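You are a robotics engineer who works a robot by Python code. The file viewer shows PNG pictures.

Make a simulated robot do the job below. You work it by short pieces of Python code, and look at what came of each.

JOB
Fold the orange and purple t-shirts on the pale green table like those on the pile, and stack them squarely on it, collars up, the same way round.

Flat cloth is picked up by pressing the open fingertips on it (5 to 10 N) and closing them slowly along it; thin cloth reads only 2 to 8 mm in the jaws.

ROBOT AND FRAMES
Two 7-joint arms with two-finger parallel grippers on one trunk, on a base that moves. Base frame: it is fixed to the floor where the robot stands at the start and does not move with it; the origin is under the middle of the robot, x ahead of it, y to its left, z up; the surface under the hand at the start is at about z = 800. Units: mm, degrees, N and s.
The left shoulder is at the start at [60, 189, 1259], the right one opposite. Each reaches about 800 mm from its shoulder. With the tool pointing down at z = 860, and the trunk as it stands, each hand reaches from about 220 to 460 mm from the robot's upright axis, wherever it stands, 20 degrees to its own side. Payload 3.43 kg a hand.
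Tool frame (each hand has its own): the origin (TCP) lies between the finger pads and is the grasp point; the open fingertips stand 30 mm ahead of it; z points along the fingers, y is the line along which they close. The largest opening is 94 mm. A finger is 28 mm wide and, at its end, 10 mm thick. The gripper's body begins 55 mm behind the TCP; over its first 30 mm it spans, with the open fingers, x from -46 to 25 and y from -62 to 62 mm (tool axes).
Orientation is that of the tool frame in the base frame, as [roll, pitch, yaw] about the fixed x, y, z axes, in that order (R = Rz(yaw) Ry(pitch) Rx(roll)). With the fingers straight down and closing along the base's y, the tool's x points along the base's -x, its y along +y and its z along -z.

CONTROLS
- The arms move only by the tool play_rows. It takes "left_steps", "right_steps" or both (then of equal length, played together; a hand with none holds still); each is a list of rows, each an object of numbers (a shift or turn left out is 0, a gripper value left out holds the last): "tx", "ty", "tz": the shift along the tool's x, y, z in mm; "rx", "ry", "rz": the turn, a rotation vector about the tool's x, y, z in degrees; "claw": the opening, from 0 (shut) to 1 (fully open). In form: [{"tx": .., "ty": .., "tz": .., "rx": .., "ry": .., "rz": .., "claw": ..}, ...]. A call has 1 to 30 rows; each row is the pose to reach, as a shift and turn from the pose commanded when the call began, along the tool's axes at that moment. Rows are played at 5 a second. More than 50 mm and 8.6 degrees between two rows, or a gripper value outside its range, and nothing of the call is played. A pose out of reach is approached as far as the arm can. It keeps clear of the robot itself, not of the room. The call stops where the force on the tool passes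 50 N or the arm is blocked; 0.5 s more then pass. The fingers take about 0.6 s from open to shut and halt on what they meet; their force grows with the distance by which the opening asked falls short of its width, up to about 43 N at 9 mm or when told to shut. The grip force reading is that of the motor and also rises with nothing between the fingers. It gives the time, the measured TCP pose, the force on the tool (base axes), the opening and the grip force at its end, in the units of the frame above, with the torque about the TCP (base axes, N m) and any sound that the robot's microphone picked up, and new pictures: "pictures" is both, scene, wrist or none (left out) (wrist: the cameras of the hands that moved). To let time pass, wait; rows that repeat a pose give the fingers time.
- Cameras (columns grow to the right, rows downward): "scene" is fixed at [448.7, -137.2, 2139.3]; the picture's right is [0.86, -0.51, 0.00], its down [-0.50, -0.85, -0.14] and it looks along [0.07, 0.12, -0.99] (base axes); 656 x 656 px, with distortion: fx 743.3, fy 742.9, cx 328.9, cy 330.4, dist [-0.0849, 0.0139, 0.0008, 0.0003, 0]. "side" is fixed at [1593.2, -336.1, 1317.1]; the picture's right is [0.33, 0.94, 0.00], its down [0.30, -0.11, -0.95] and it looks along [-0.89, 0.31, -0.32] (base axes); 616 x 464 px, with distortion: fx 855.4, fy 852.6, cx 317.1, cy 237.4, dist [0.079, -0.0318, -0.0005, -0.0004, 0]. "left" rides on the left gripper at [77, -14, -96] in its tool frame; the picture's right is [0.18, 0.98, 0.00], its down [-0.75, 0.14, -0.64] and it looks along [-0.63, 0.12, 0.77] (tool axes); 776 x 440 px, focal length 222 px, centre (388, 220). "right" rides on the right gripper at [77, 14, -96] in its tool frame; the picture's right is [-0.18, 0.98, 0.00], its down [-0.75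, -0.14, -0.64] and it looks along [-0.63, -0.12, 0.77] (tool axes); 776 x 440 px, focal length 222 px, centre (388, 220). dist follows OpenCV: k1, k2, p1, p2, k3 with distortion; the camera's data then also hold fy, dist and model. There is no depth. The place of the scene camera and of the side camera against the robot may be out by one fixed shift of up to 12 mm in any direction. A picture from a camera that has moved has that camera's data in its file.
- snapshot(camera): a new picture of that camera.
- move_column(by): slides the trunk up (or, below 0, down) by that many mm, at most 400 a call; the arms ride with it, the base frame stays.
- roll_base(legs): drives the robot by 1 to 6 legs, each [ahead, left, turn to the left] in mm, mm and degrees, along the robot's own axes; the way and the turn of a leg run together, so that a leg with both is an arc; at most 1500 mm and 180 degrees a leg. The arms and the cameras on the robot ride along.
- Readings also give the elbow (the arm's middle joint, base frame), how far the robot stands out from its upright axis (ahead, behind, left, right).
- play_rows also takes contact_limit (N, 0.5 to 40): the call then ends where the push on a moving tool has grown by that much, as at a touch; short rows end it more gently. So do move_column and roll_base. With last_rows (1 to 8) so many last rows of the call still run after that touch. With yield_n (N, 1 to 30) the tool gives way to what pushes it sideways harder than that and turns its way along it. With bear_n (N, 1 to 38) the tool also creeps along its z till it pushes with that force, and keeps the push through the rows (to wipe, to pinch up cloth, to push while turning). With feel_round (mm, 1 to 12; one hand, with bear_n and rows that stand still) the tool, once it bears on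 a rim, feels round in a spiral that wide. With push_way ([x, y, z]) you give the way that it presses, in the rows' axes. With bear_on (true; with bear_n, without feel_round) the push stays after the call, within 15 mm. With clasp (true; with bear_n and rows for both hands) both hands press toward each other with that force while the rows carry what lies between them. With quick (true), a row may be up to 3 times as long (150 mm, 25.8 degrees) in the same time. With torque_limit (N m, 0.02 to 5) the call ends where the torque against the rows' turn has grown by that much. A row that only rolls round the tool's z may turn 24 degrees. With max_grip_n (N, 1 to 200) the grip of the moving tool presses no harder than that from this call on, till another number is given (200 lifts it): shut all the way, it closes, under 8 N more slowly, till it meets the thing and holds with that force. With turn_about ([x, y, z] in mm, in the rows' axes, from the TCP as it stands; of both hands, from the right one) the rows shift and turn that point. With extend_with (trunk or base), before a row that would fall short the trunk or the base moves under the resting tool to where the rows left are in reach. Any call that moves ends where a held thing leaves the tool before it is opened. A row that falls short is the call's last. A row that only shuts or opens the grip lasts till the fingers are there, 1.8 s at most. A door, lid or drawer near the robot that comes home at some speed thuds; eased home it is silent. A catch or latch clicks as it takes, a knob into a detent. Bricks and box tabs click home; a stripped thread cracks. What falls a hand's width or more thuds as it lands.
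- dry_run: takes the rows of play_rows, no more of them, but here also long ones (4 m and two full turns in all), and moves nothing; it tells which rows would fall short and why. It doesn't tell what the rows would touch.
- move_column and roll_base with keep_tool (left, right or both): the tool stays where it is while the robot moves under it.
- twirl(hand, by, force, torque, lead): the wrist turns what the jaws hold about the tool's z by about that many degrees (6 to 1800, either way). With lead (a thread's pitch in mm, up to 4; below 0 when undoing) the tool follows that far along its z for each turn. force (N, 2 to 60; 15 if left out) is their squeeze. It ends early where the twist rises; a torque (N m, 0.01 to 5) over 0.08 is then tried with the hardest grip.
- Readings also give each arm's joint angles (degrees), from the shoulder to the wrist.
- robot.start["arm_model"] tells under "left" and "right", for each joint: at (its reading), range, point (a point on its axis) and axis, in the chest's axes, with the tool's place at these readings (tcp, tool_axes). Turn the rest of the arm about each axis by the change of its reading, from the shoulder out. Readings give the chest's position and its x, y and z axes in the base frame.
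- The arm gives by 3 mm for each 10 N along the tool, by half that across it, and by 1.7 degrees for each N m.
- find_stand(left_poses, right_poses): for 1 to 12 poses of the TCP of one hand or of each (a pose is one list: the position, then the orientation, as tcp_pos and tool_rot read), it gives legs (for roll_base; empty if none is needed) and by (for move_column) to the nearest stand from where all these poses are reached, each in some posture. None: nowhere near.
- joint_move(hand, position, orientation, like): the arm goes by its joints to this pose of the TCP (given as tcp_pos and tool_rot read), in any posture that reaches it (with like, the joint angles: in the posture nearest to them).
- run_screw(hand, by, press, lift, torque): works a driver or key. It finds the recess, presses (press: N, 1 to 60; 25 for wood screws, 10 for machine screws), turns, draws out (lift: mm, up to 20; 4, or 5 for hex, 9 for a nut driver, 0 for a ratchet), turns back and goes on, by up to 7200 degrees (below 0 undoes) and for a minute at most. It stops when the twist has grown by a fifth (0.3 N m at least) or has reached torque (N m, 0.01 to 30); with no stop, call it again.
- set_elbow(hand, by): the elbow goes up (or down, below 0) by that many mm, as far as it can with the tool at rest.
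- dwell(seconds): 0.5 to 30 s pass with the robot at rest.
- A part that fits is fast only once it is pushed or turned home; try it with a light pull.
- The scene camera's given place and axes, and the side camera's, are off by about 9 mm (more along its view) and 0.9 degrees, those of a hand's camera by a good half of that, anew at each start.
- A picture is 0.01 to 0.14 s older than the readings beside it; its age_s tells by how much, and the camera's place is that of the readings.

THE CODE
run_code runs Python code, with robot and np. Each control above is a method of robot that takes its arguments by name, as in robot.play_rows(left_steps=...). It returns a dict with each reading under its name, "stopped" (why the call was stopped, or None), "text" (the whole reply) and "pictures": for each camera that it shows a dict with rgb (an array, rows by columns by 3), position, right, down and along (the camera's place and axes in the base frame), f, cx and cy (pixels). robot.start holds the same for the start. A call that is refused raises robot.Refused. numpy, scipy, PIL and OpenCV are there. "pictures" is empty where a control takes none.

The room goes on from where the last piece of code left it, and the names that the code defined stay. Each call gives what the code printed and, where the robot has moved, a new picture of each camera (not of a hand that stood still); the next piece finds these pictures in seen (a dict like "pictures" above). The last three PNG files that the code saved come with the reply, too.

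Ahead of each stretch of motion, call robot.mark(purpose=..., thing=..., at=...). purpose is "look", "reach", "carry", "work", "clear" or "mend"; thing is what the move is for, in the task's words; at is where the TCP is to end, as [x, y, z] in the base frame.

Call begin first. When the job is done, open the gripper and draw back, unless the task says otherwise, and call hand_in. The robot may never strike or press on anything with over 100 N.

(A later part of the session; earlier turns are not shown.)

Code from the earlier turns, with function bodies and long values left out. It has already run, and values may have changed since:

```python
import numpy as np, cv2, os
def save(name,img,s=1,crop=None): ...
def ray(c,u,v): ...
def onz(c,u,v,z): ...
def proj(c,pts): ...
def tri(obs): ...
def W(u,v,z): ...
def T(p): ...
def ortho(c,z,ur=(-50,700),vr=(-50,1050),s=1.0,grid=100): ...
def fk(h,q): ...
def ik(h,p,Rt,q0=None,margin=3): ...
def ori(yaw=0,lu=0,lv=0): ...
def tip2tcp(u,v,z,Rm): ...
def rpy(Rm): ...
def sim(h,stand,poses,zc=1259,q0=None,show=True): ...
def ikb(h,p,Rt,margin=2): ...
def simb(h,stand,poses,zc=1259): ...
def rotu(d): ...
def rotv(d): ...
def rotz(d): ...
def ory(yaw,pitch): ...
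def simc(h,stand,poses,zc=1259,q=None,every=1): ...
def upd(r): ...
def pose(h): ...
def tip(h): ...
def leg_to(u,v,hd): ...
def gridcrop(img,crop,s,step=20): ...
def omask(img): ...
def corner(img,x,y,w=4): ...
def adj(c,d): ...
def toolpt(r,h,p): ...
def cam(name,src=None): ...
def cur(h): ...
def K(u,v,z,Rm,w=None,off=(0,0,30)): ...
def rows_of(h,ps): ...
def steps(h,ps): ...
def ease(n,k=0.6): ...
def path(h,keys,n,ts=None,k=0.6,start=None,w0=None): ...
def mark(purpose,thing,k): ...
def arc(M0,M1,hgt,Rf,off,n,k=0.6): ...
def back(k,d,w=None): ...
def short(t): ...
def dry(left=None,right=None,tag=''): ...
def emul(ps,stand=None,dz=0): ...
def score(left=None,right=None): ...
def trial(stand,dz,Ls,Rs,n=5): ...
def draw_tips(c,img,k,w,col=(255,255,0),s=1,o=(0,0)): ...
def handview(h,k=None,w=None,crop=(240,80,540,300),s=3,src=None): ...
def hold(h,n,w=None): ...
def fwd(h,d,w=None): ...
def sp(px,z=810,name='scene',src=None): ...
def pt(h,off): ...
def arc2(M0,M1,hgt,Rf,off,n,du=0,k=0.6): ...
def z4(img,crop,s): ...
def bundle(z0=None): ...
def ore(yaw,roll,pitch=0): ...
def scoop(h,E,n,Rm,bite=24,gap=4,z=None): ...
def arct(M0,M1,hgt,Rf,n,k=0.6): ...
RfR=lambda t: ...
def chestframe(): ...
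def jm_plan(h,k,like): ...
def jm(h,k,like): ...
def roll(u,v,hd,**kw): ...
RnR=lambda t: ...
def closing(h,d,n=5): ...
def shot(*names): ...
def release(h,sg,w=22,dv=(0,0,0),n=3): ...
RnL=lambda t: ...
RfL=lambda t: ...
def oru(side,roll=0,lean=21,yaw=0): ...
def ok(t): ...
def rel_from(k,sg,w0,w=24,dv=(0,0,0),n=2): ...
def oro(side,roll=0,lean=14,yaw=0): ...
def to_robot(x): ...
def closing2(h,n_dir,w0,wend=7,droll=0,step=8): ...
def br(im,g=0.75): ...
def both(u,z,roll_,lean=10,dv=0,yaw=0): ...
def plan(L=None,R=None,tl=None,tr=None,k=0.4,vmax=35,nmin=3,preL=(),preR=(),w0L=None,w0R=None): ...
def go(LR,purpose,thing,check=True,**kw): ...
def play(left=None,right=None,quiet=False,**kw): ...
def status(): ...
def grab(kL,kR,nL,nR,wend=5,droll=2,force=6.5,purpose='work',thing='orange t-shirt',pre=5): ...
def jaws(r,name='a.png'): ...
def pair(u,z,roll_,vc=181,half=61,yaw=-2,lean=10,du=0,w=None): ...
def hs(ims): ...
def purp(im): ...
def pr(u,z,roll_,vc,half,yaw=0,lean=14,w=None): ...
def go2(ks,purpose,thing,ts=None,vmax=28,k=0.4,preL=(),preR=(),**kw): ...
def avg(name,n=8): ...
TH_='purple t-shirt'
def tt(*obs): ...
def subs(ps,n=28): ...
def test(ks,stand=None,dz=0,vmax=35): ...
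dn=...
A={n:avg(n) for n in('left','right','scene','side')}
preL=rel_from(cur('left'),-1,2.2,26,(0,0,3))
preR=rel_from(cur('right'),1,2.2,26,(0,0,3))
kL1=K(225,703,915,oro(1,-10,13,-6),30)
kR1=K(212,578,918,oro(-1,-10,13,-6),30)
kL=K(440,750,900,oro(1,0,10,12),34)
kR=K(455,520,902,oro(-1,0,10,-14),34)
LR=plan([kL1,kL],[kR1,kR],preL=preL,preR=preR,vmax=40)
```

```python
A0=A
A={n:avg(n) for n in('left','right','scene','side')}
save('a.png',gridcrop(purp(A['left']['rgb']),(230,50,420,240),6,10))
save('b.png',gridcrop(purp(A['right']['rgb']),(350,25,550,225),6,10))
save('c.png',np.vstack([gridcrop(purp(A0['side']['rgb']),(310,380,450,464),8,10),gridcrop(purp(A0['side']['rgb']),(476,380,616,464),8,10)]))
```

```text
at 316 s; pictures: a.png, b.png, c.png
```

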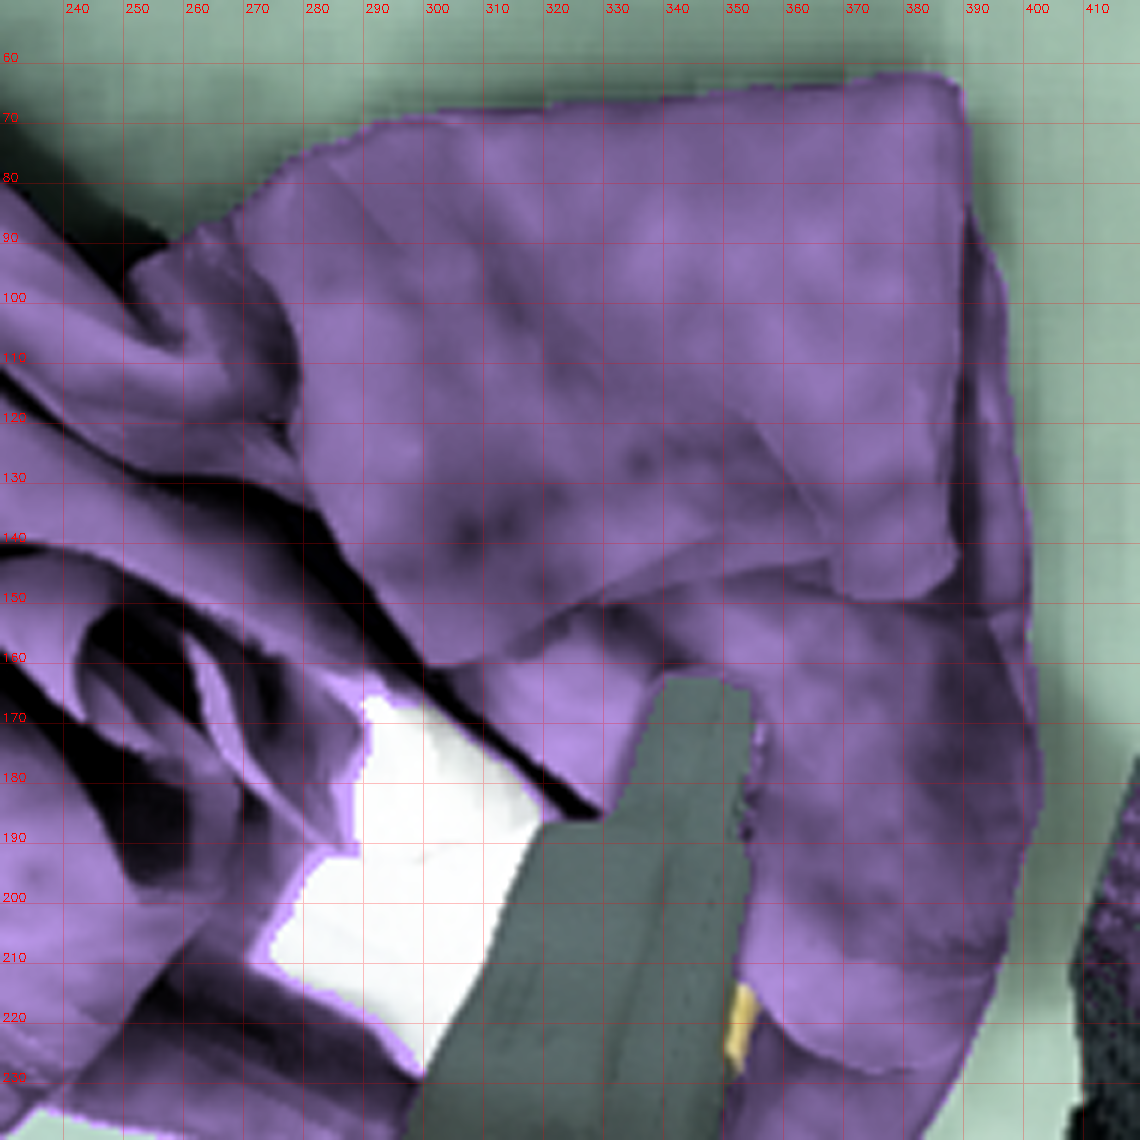

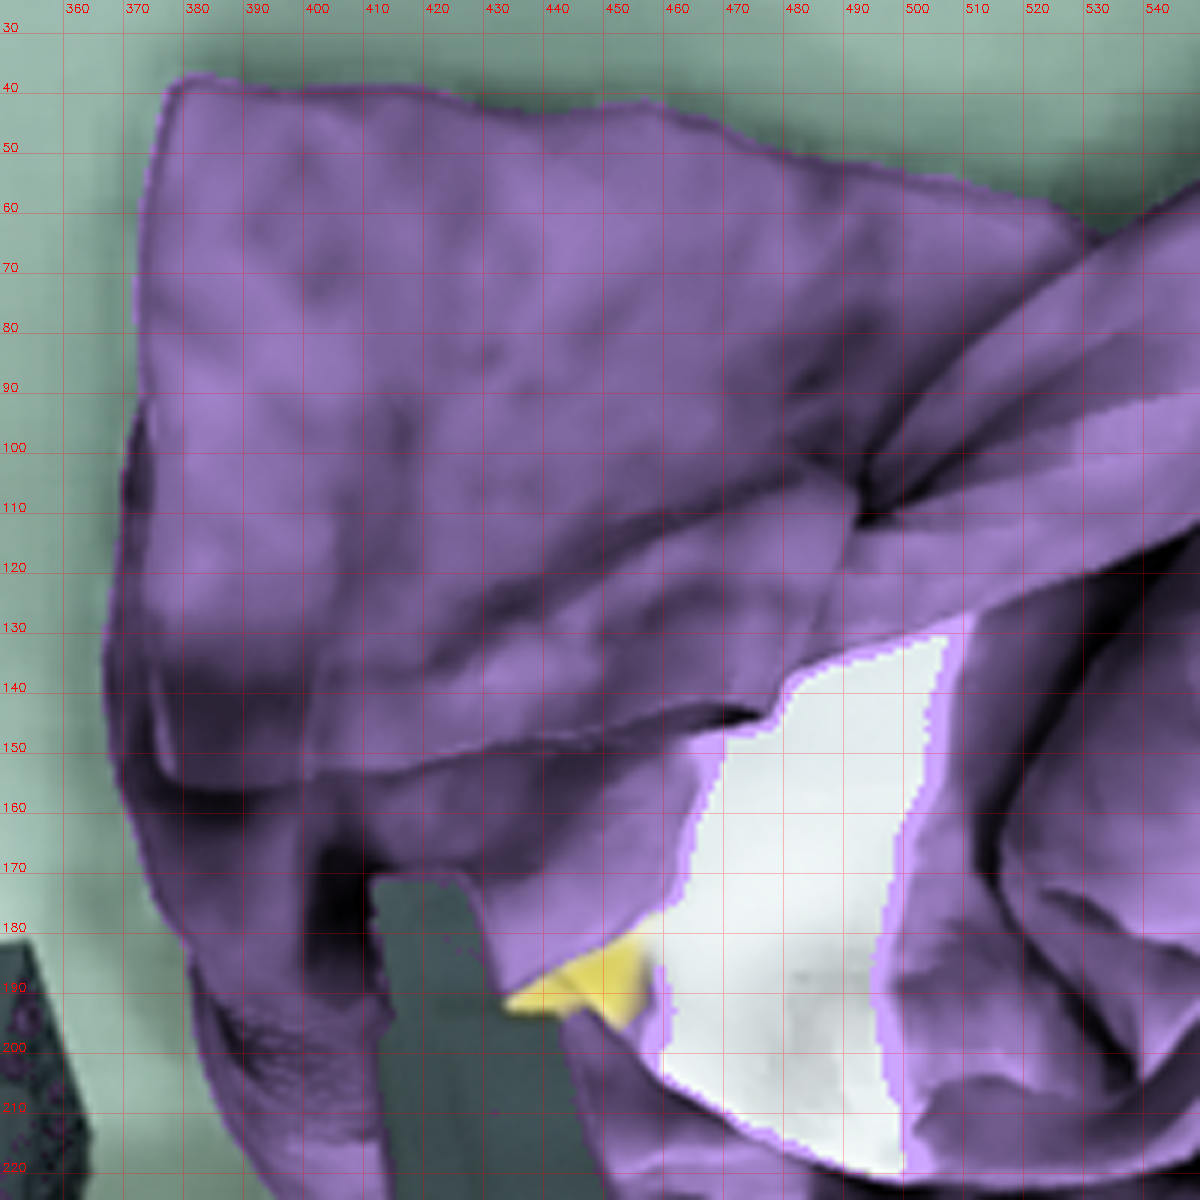

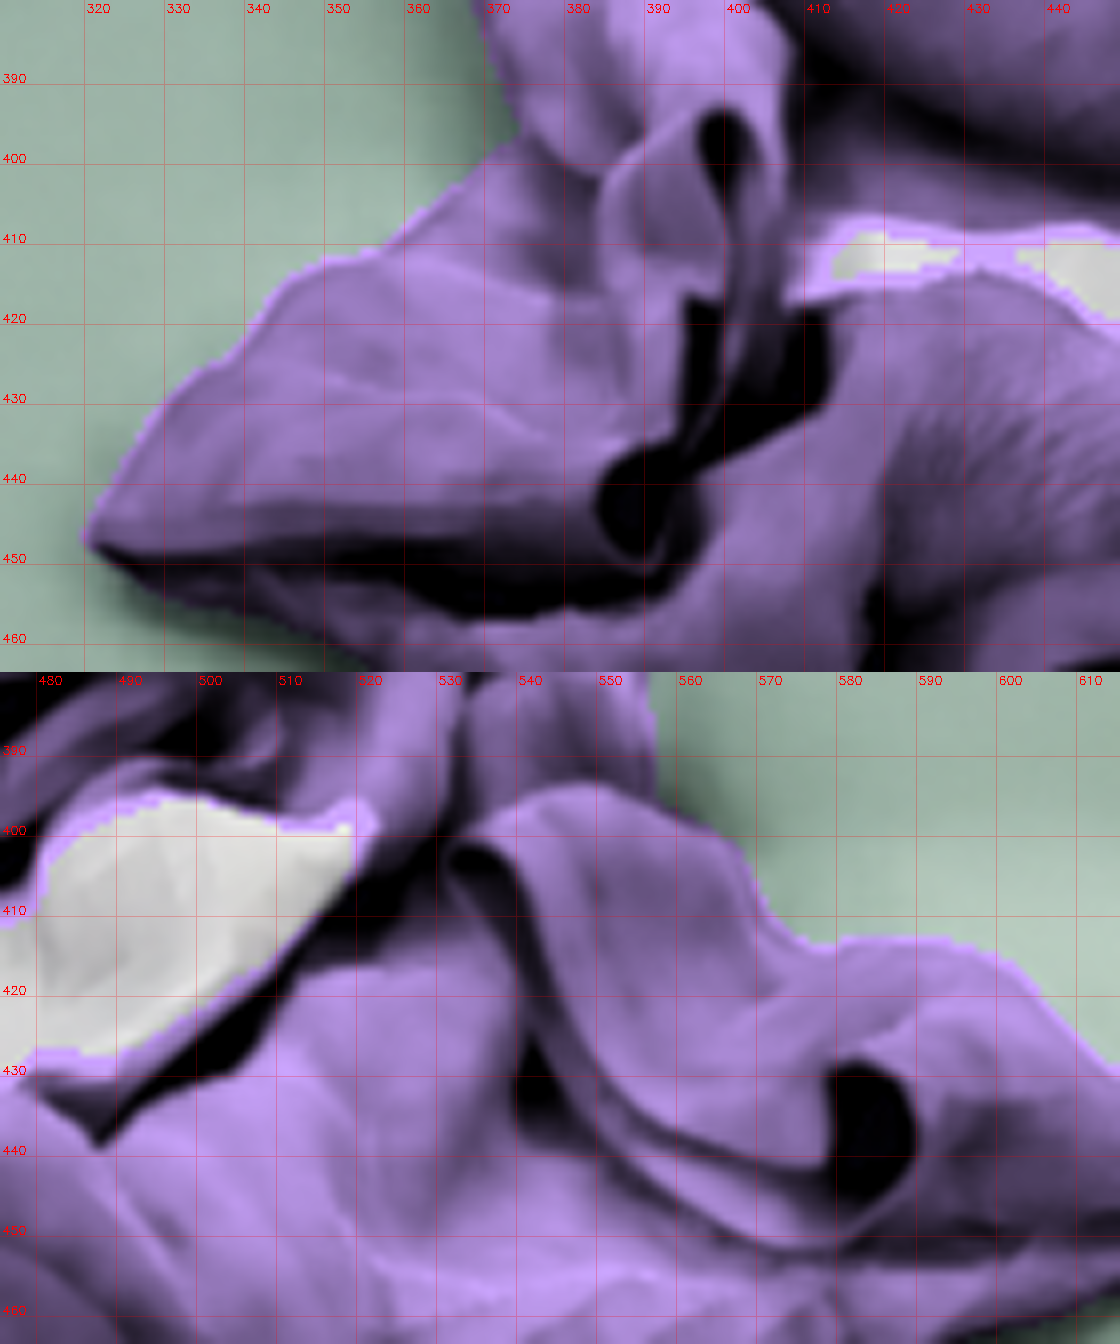

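```python
cs=cam('scene',A0); cd=cam('side',A0); cl=cam('left',A); cr=cam('right',A)
print('L far lip',tt((cl,388.5,143),(cd,590,438)))
print('L top',tt((cl,378,149),(cd,584,428)), tt((cl,380,140),(cd,584,428)))
print('L near',tt((cl,368,148),(cd,578,430)))
print('L bottom corner of cuff',tt((cl,302,160),(cd,532,402)))
print('R far lip',tt((cr,376,140),(cd,384,442)),tt((cr,376,135),(cd,384,442)))
print('R lip low',tt((cr,378,154),(cd,390,450)))
print('R top',tt((cr,395,140),(cd,392,434)),tt((cr,400,150),(cd,394,436)))
print('R cuff lower corner',tt((cr,477,143),(cd,400,394)),tt((cr,477,143),(cd,407,412)))
print('R corner',tt((cr,379,38),(cd,320,447)))
def t2(h_cam,px):
    return [T(onz(h_cam,*px,z)).round(0) for z in(810,820,830)]
print('L corner',t2(cl,(388,63)))
print('L shoulder edge',t2(cl,(400,135)))
print('R shoulder edge',t2(cr,(367,135)))
save('a.png',np.hstack([purp(ortho(cl,828,(340,510),(660,820),4,20)),purp(ortho(cr,826,(340,510),(440,600),4,20))]))
save('b.png',np.hstack([purp(ortho(cs,828,(340,510),(660,820),4,20)),purp(ortho(cs,826,(340,510),(440,600),4,20))]))
```

```text
L far lip (array([441., 739., 828.]), [2.9, 2.9])
L top (array([433., 735., 835.]), [2.6, 2.6]) (array([431., 738., 832.]), [5.7, 5.7])
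L near (array([426., 730., 829.]), [1.2, 1.2])
L bottom corner of cuff (array([372., 694., 831.]), [0.8, 0.8])
R far lip (array([461., 520., 834.]), [2.8, 2.8]) (array([459., 519., 832.]), [4.5, 4.5])
R lip low (array([467., 530., 831.]), [1.8, 1.8])
R top (array([446., 529., 834.]), [3.7, 3.7]) (array([446., 535., 834.]), [0.7, 0.7])
R cuff lower corner (array([384., 546., 849.]), [1.4, 1.4]) (array([382., 557., 828.]), [5.1, 5.1])
R corner (array([430., 459., 810.]), [1.4, 1.4])
L corner [array([419., 793., 810.]), array([419., 796., 820.]), array([418., 798., 830.])]
L shoulder edge [array([452., 745., 810.]), array([450., 750., 820.]), array([448., 754., 830.])]
R shoulder edge [array([473., 521., 810.]), array([470., 516., 820.]), array([467., 512., 830.])]
at 316 s; pictures: a.png, b.png
```

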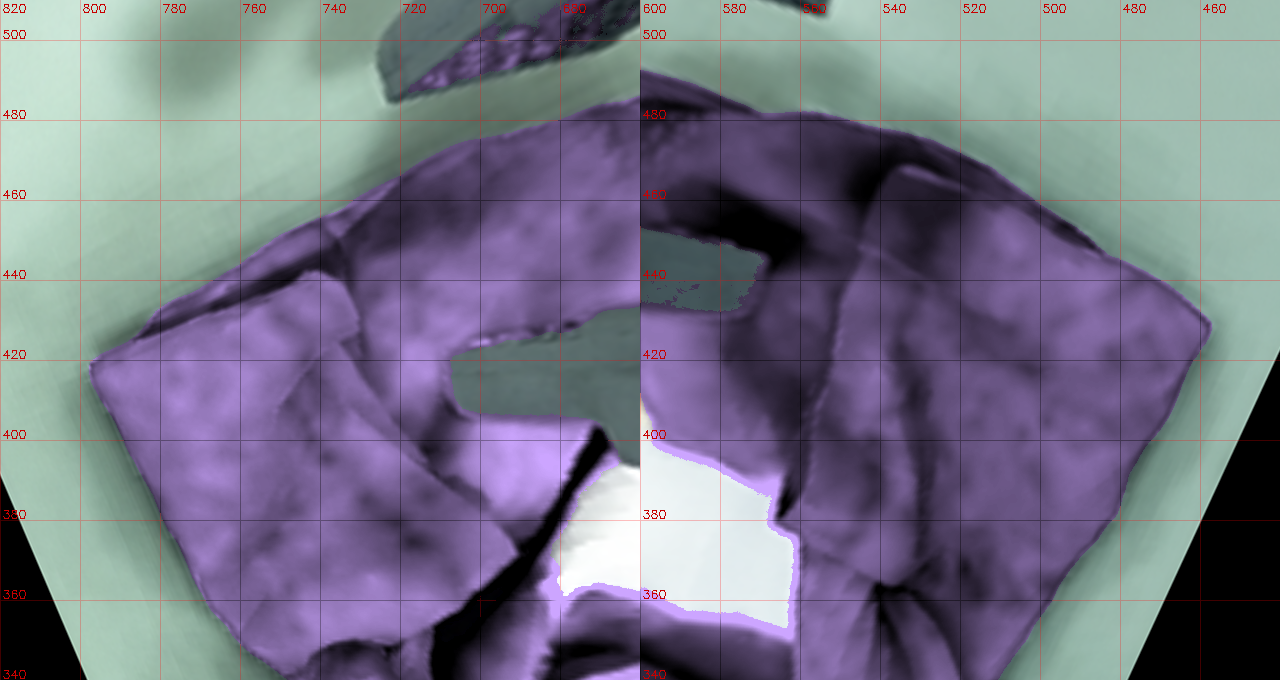

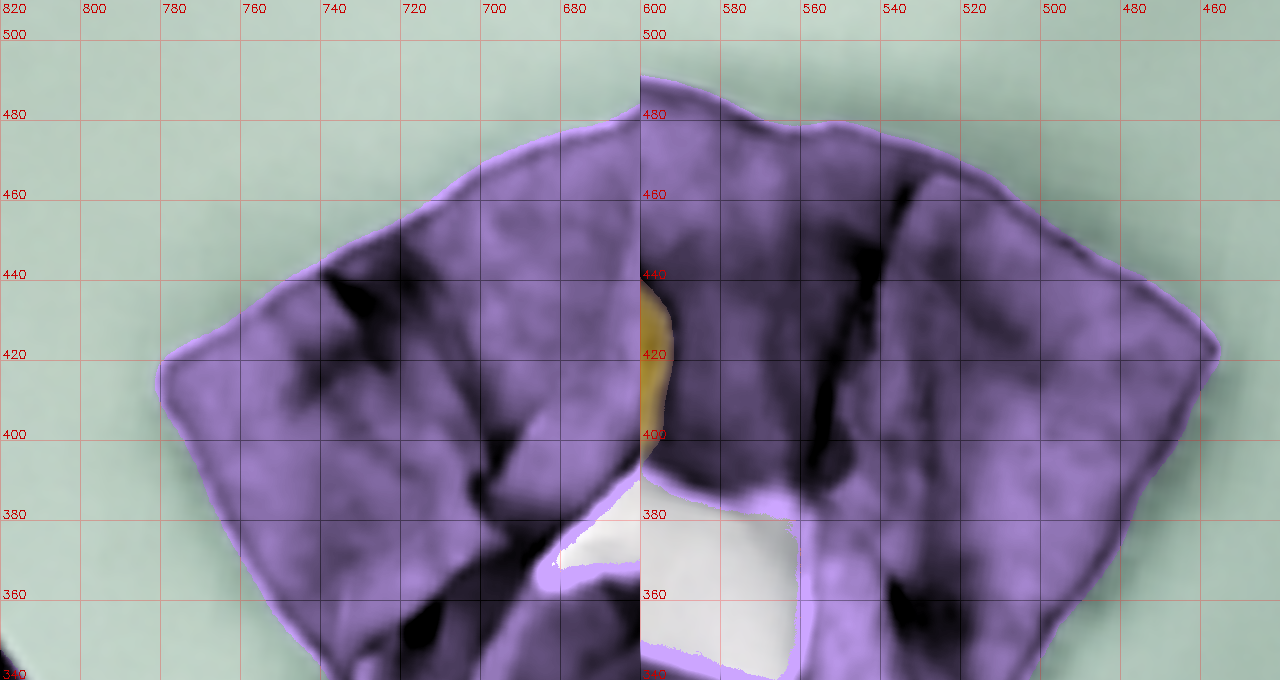

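```python
kL=K(428,743,815,oro(1,0,6,21),34); kR=K(450.5,523,826,oro(-1,0,6,-27),34)
LR=plan([back(kL,30),kL],[back(kR,30),kR],vmax=22,k=0.6)
r=go(LR,'reach',TH_,pictures='both')
if r: jaws(r)
```

```text
t 318.2 base [-112.  620.] -10.3 chest 1261
  l [428.4 742.8 814.8] w 34.8 gf 0.1 F [0.2, -0.2, -0.1] q [6, 64, 31, 62, 15, 22, -79]
  r [449.7 523.9 823.8] w 35.2 gf 0.1 F [-0.5, 0.1, 0.3] q [-19, 82, 18, 34, 7, 42, -60]
at 318 s; pictures: scene, right, left, side, a.png
```

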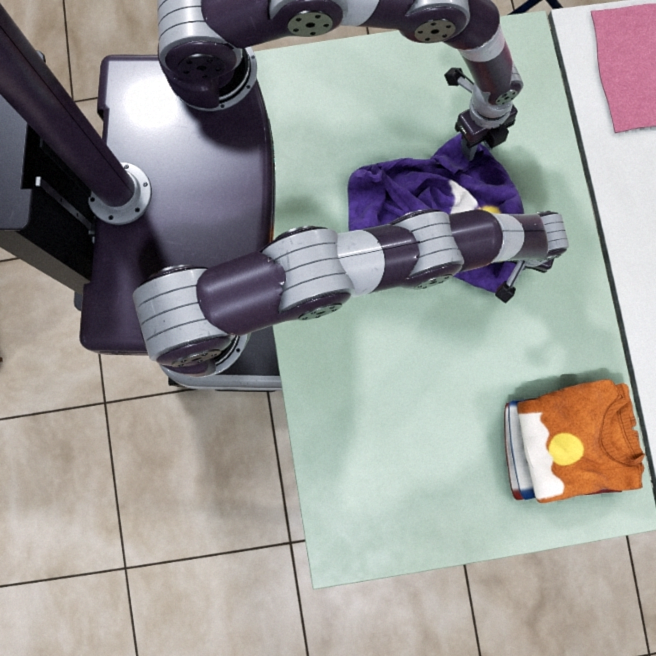

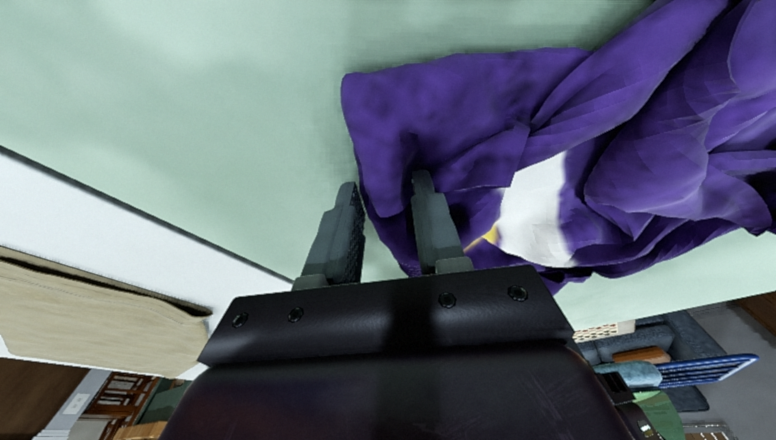

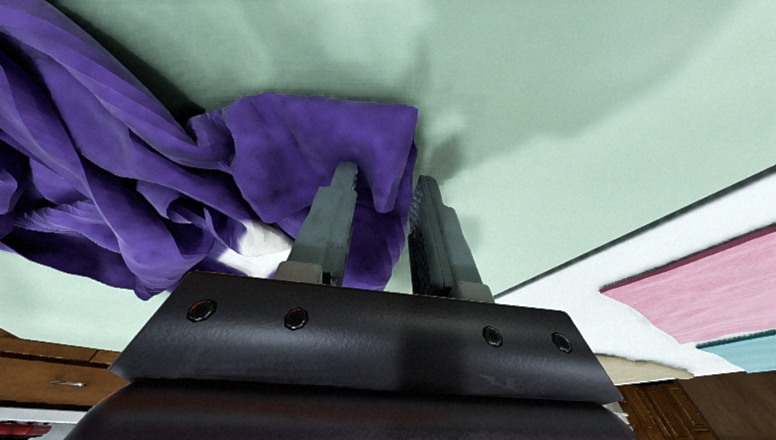

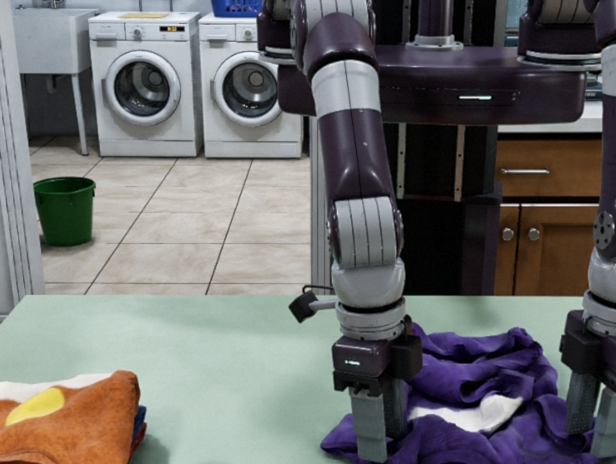

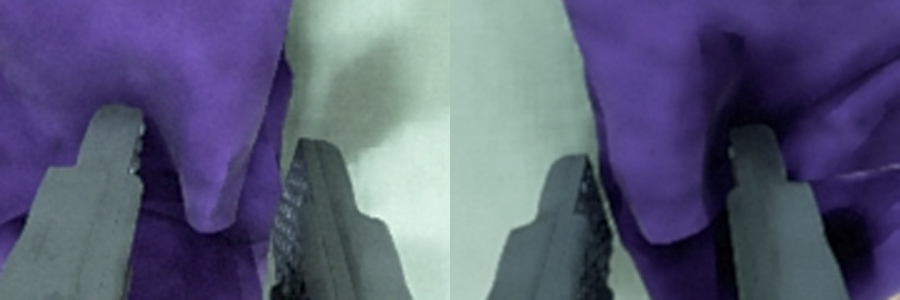

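```python
pL,RL=cur('left'); pR,RR=cur('right')
preL=[(pL,RL,w) for w in(24,16,0,0)]; preR=[(pR,RR,w) for w in(24,16,0,0)]
kL=K(418,768,850,oro(1,0,6,21),0); kR=K(438,498,866,oro(-1,0,6,-27),0)
LR=plan([K(425,750,832,oro(1,0,6,21),0),kL],[K(447,516,845,oro(-1,0,6,-27),0),kR],preL=preL,preR=preR,vmax=18,k=0.3)
r=go(LR,'work',TH_,pictures='both')
if r: jaws(r)
```

```text
t 325.7 base [-112.  620.] -10.3 chest 1261
  l [418.2 768.  848.8] w 2.4 gf 42.8 F [-0.2, 0.2, -0.2] q [9, 55, 33, 69, 16, 21, -83]
  r [436.6 497.9 864.7] w 2.4 gf 42.9 F [-0.6, 0.6, 0.2] q [-16, 68, 26, 44, 8, 39, -63]
at 326 s; pictures: scene, right, left, side, a.png
```

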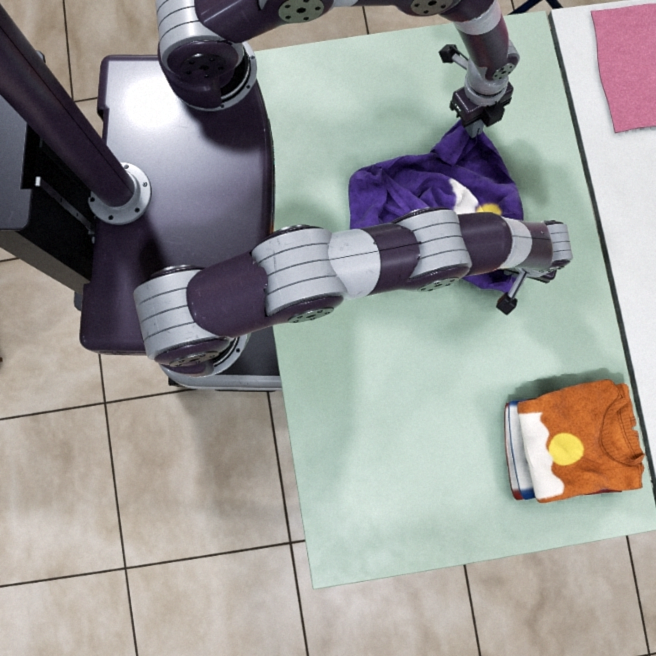

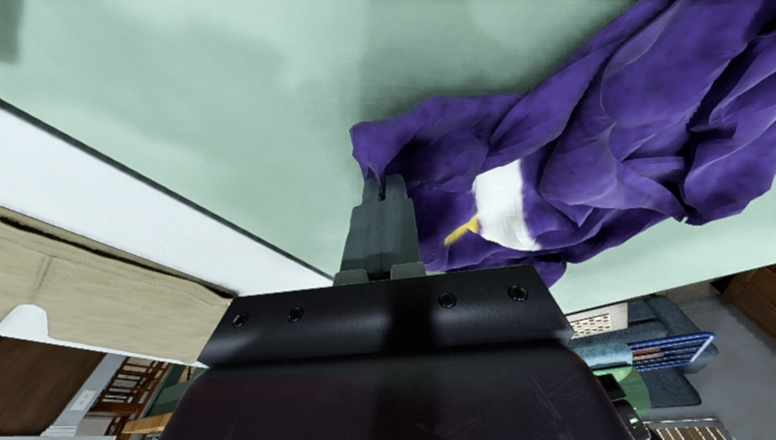

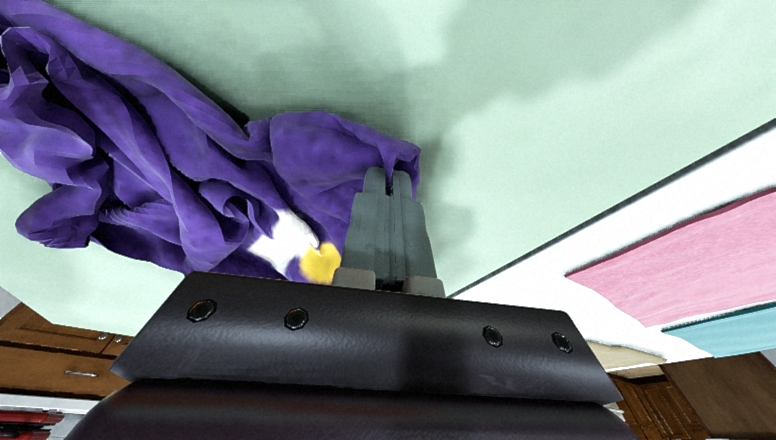

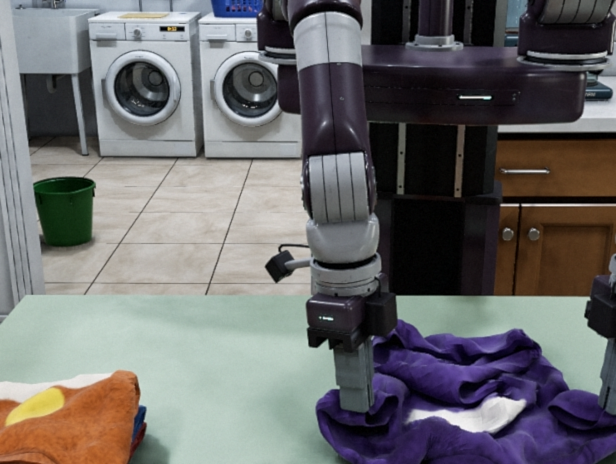

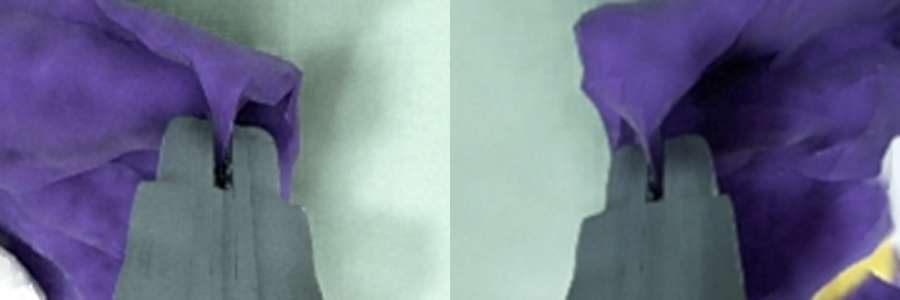

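```python
L=[K(412,805,872,oro(1,0,16,19),0),K(408,845,855,oro(1,0,28,17),0),K(408,860,824,oro(1,0,36,16),0)]
R=[K(426,455,886,oro(-1,0,16,-24),0),K(414,405,864,oro(-1,0,28,-21),0),K(410,386,828,oro(-1,0,36,-19),0)]
r=go(plan(L,R,vmax=22,k=0.5),'work',TH_,pictures='both')
```

```text
t 328.7 base [-112.  620.] -10.3 chest 1261
  l [408.2 858.5 823. ] w 2.4 gf 43.1 F [-0.7, -4.1, 0.4] q [37, 66, 42, 46, 52, 48, -145]
  r [408.6 387.4 825.6] w 2.5 gf 43.3 F [1.2, 4.1, 2.1] q [11, 74, 36, 33, 51, 50, -130]
at 329 s; pictures: scene, right, left, side
```

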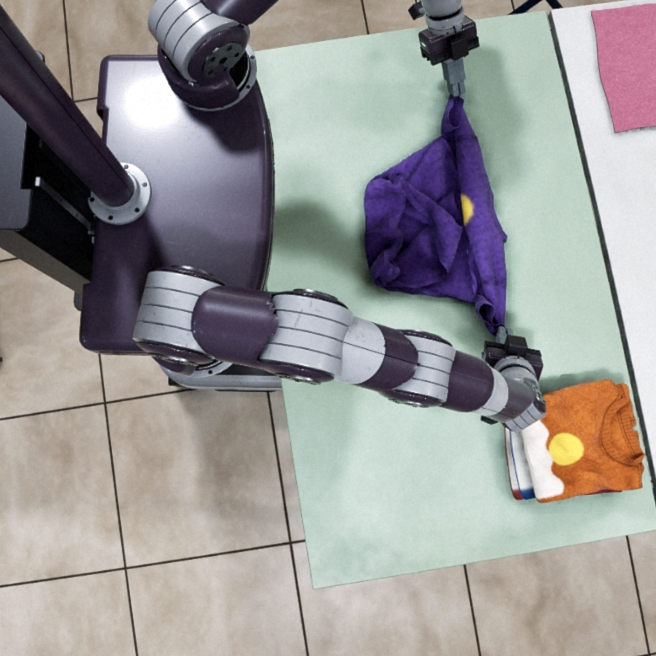

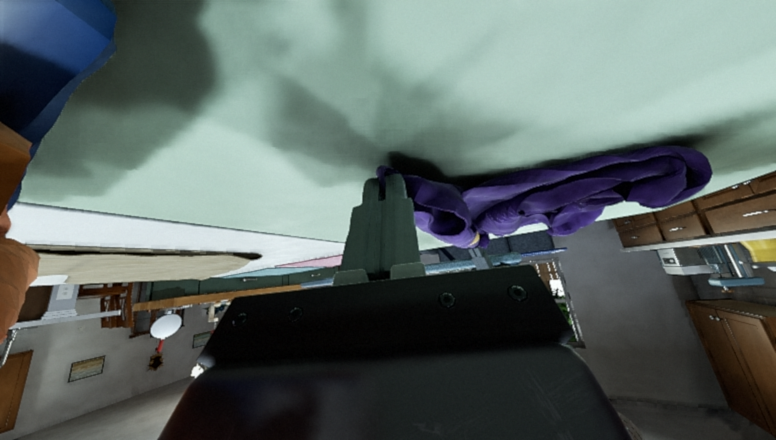

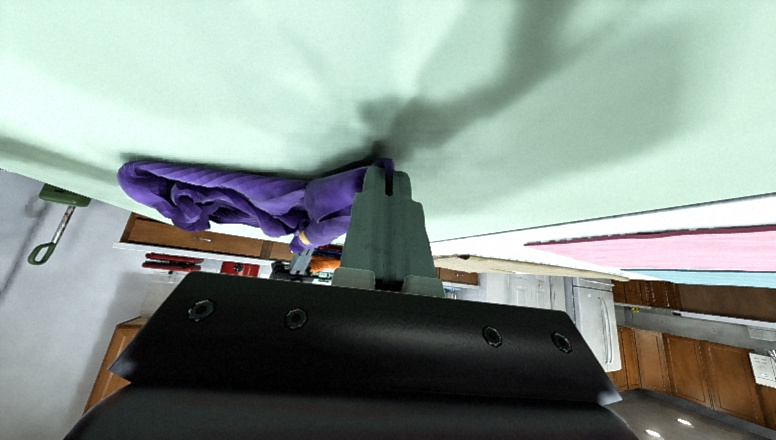

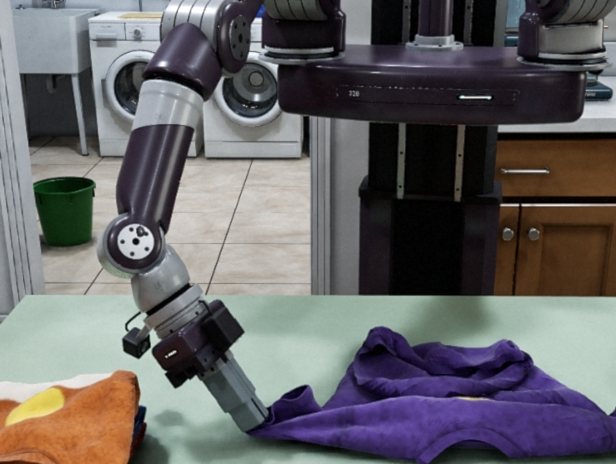

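```python
preL=[K(404,852,823,oro(1,0,35,16),2),K(400,848,823,oro(1,0,34,16),18),K(400,848,826,oro(1,0,32,16),30)]
preR=[K(405,394,829,oro(-1,0,35,-19),2),K(401,398,829,oro(-1,0,33,-19),18),K(401,398,832,oro(-1,0,31,-19),30)]
preL[0]=(preL[0][0],preL[0][1],0); preR[0]=(preR[0][0],preR[0][1],0)
L=[K(402,852,860,oro(1,0,24,14),32),K(420,785,892,oro(1,-2,9,10),32)]
R=[K(403,396,868,oro(-1,0,22,-16),32),K(422,465,896,oro(-1,-2,9,-10),32)]
r=go(plan(L,R,preL=preL,preR=preR,vmax=26,k=0.5),'reach',TH_,pictures='both')
```

```text
t 331.2 base [-112.  620.] -10.3 chest 1261
  l [420.5 785.  891.2] w 33.0 gf 0.0 F [0.1, 0.0, 0.0] q [14, 48, 38, 66, 18, 31, -99]
  r [420.6 465.8 894.4] w 32.9 gf 0.1 F [0.0, 0.0, 0.5] q [-10, 60, 31, 47, 14, 44, -90]
at 331 s; pictures: scene, right, left, side
```

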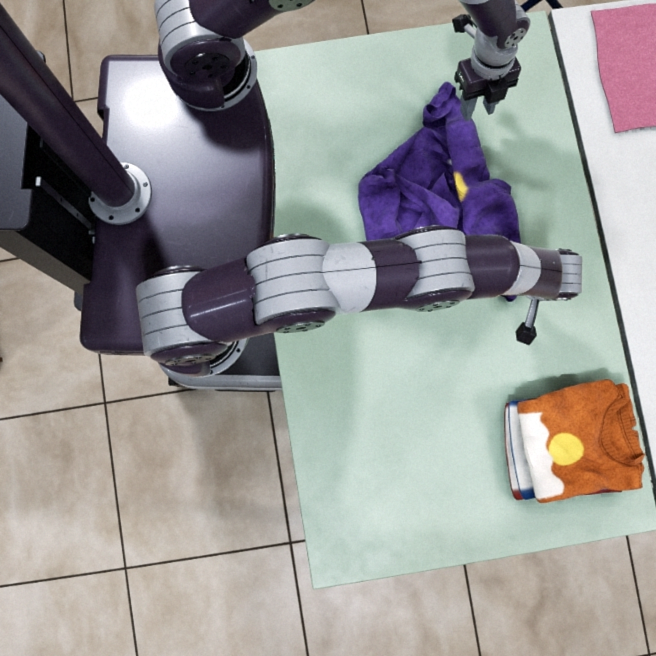

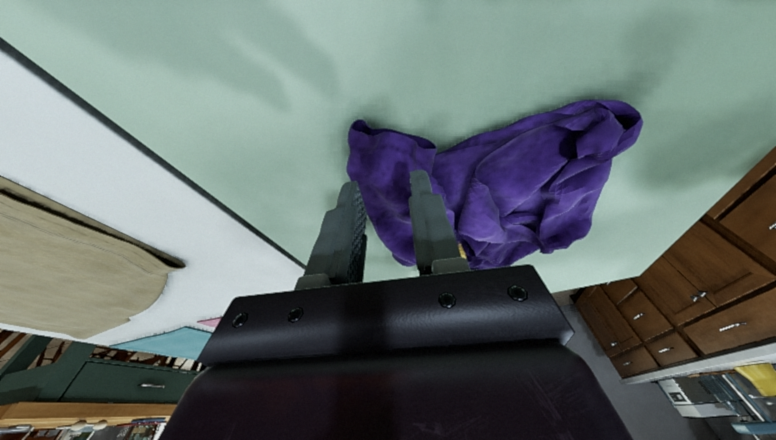

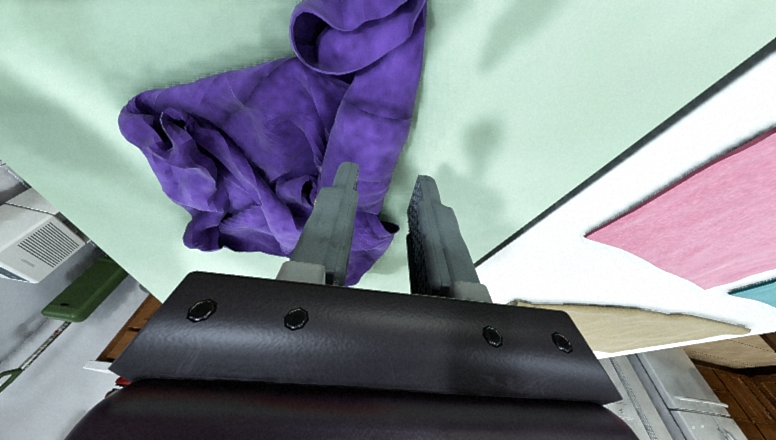

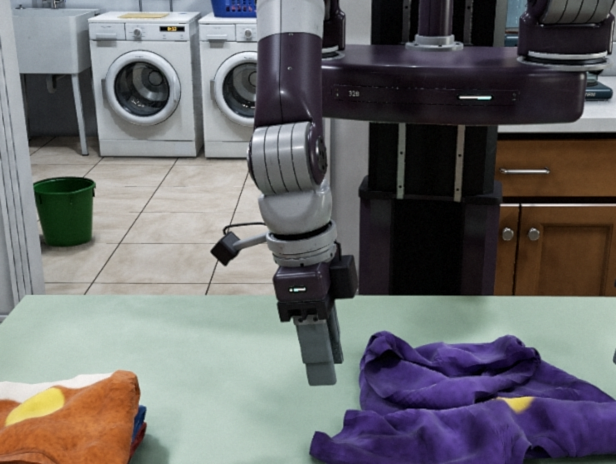

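```python
A={n:avg(n) for n in('left','right','scene','side')}
cs,cd,cl,cr=[cam(n,A) for n in('scene','side','left','right')]
save('a.png',np.vstack([purp(ortho(cl,815,(310,510),(580,900),3.5,20)),purp(ortho(cs,815,(310,510),(580,900),3.5,20))]))
save('b.png',np.vstack([purp(ortho(cr,815,(330,530),(400,720),3.5,20)),purp(ortho(cs,815,(330,530),(400,720),3.5,20))]))
save('c.png',np.vstack([gridcrop(purp(A['side']['rgb']),(296,370,616,464),4.5,20),np.hstack([gridcrop(purp(A['left']['rgb']),(270,0,450,290),4,20)[:900],gridcrop(purp(A['right']['rgb']),(330,60,510,290),4,20)[:900]])]))
```

```text
at 331 s; pictures: a.png, b.png, c.png
```

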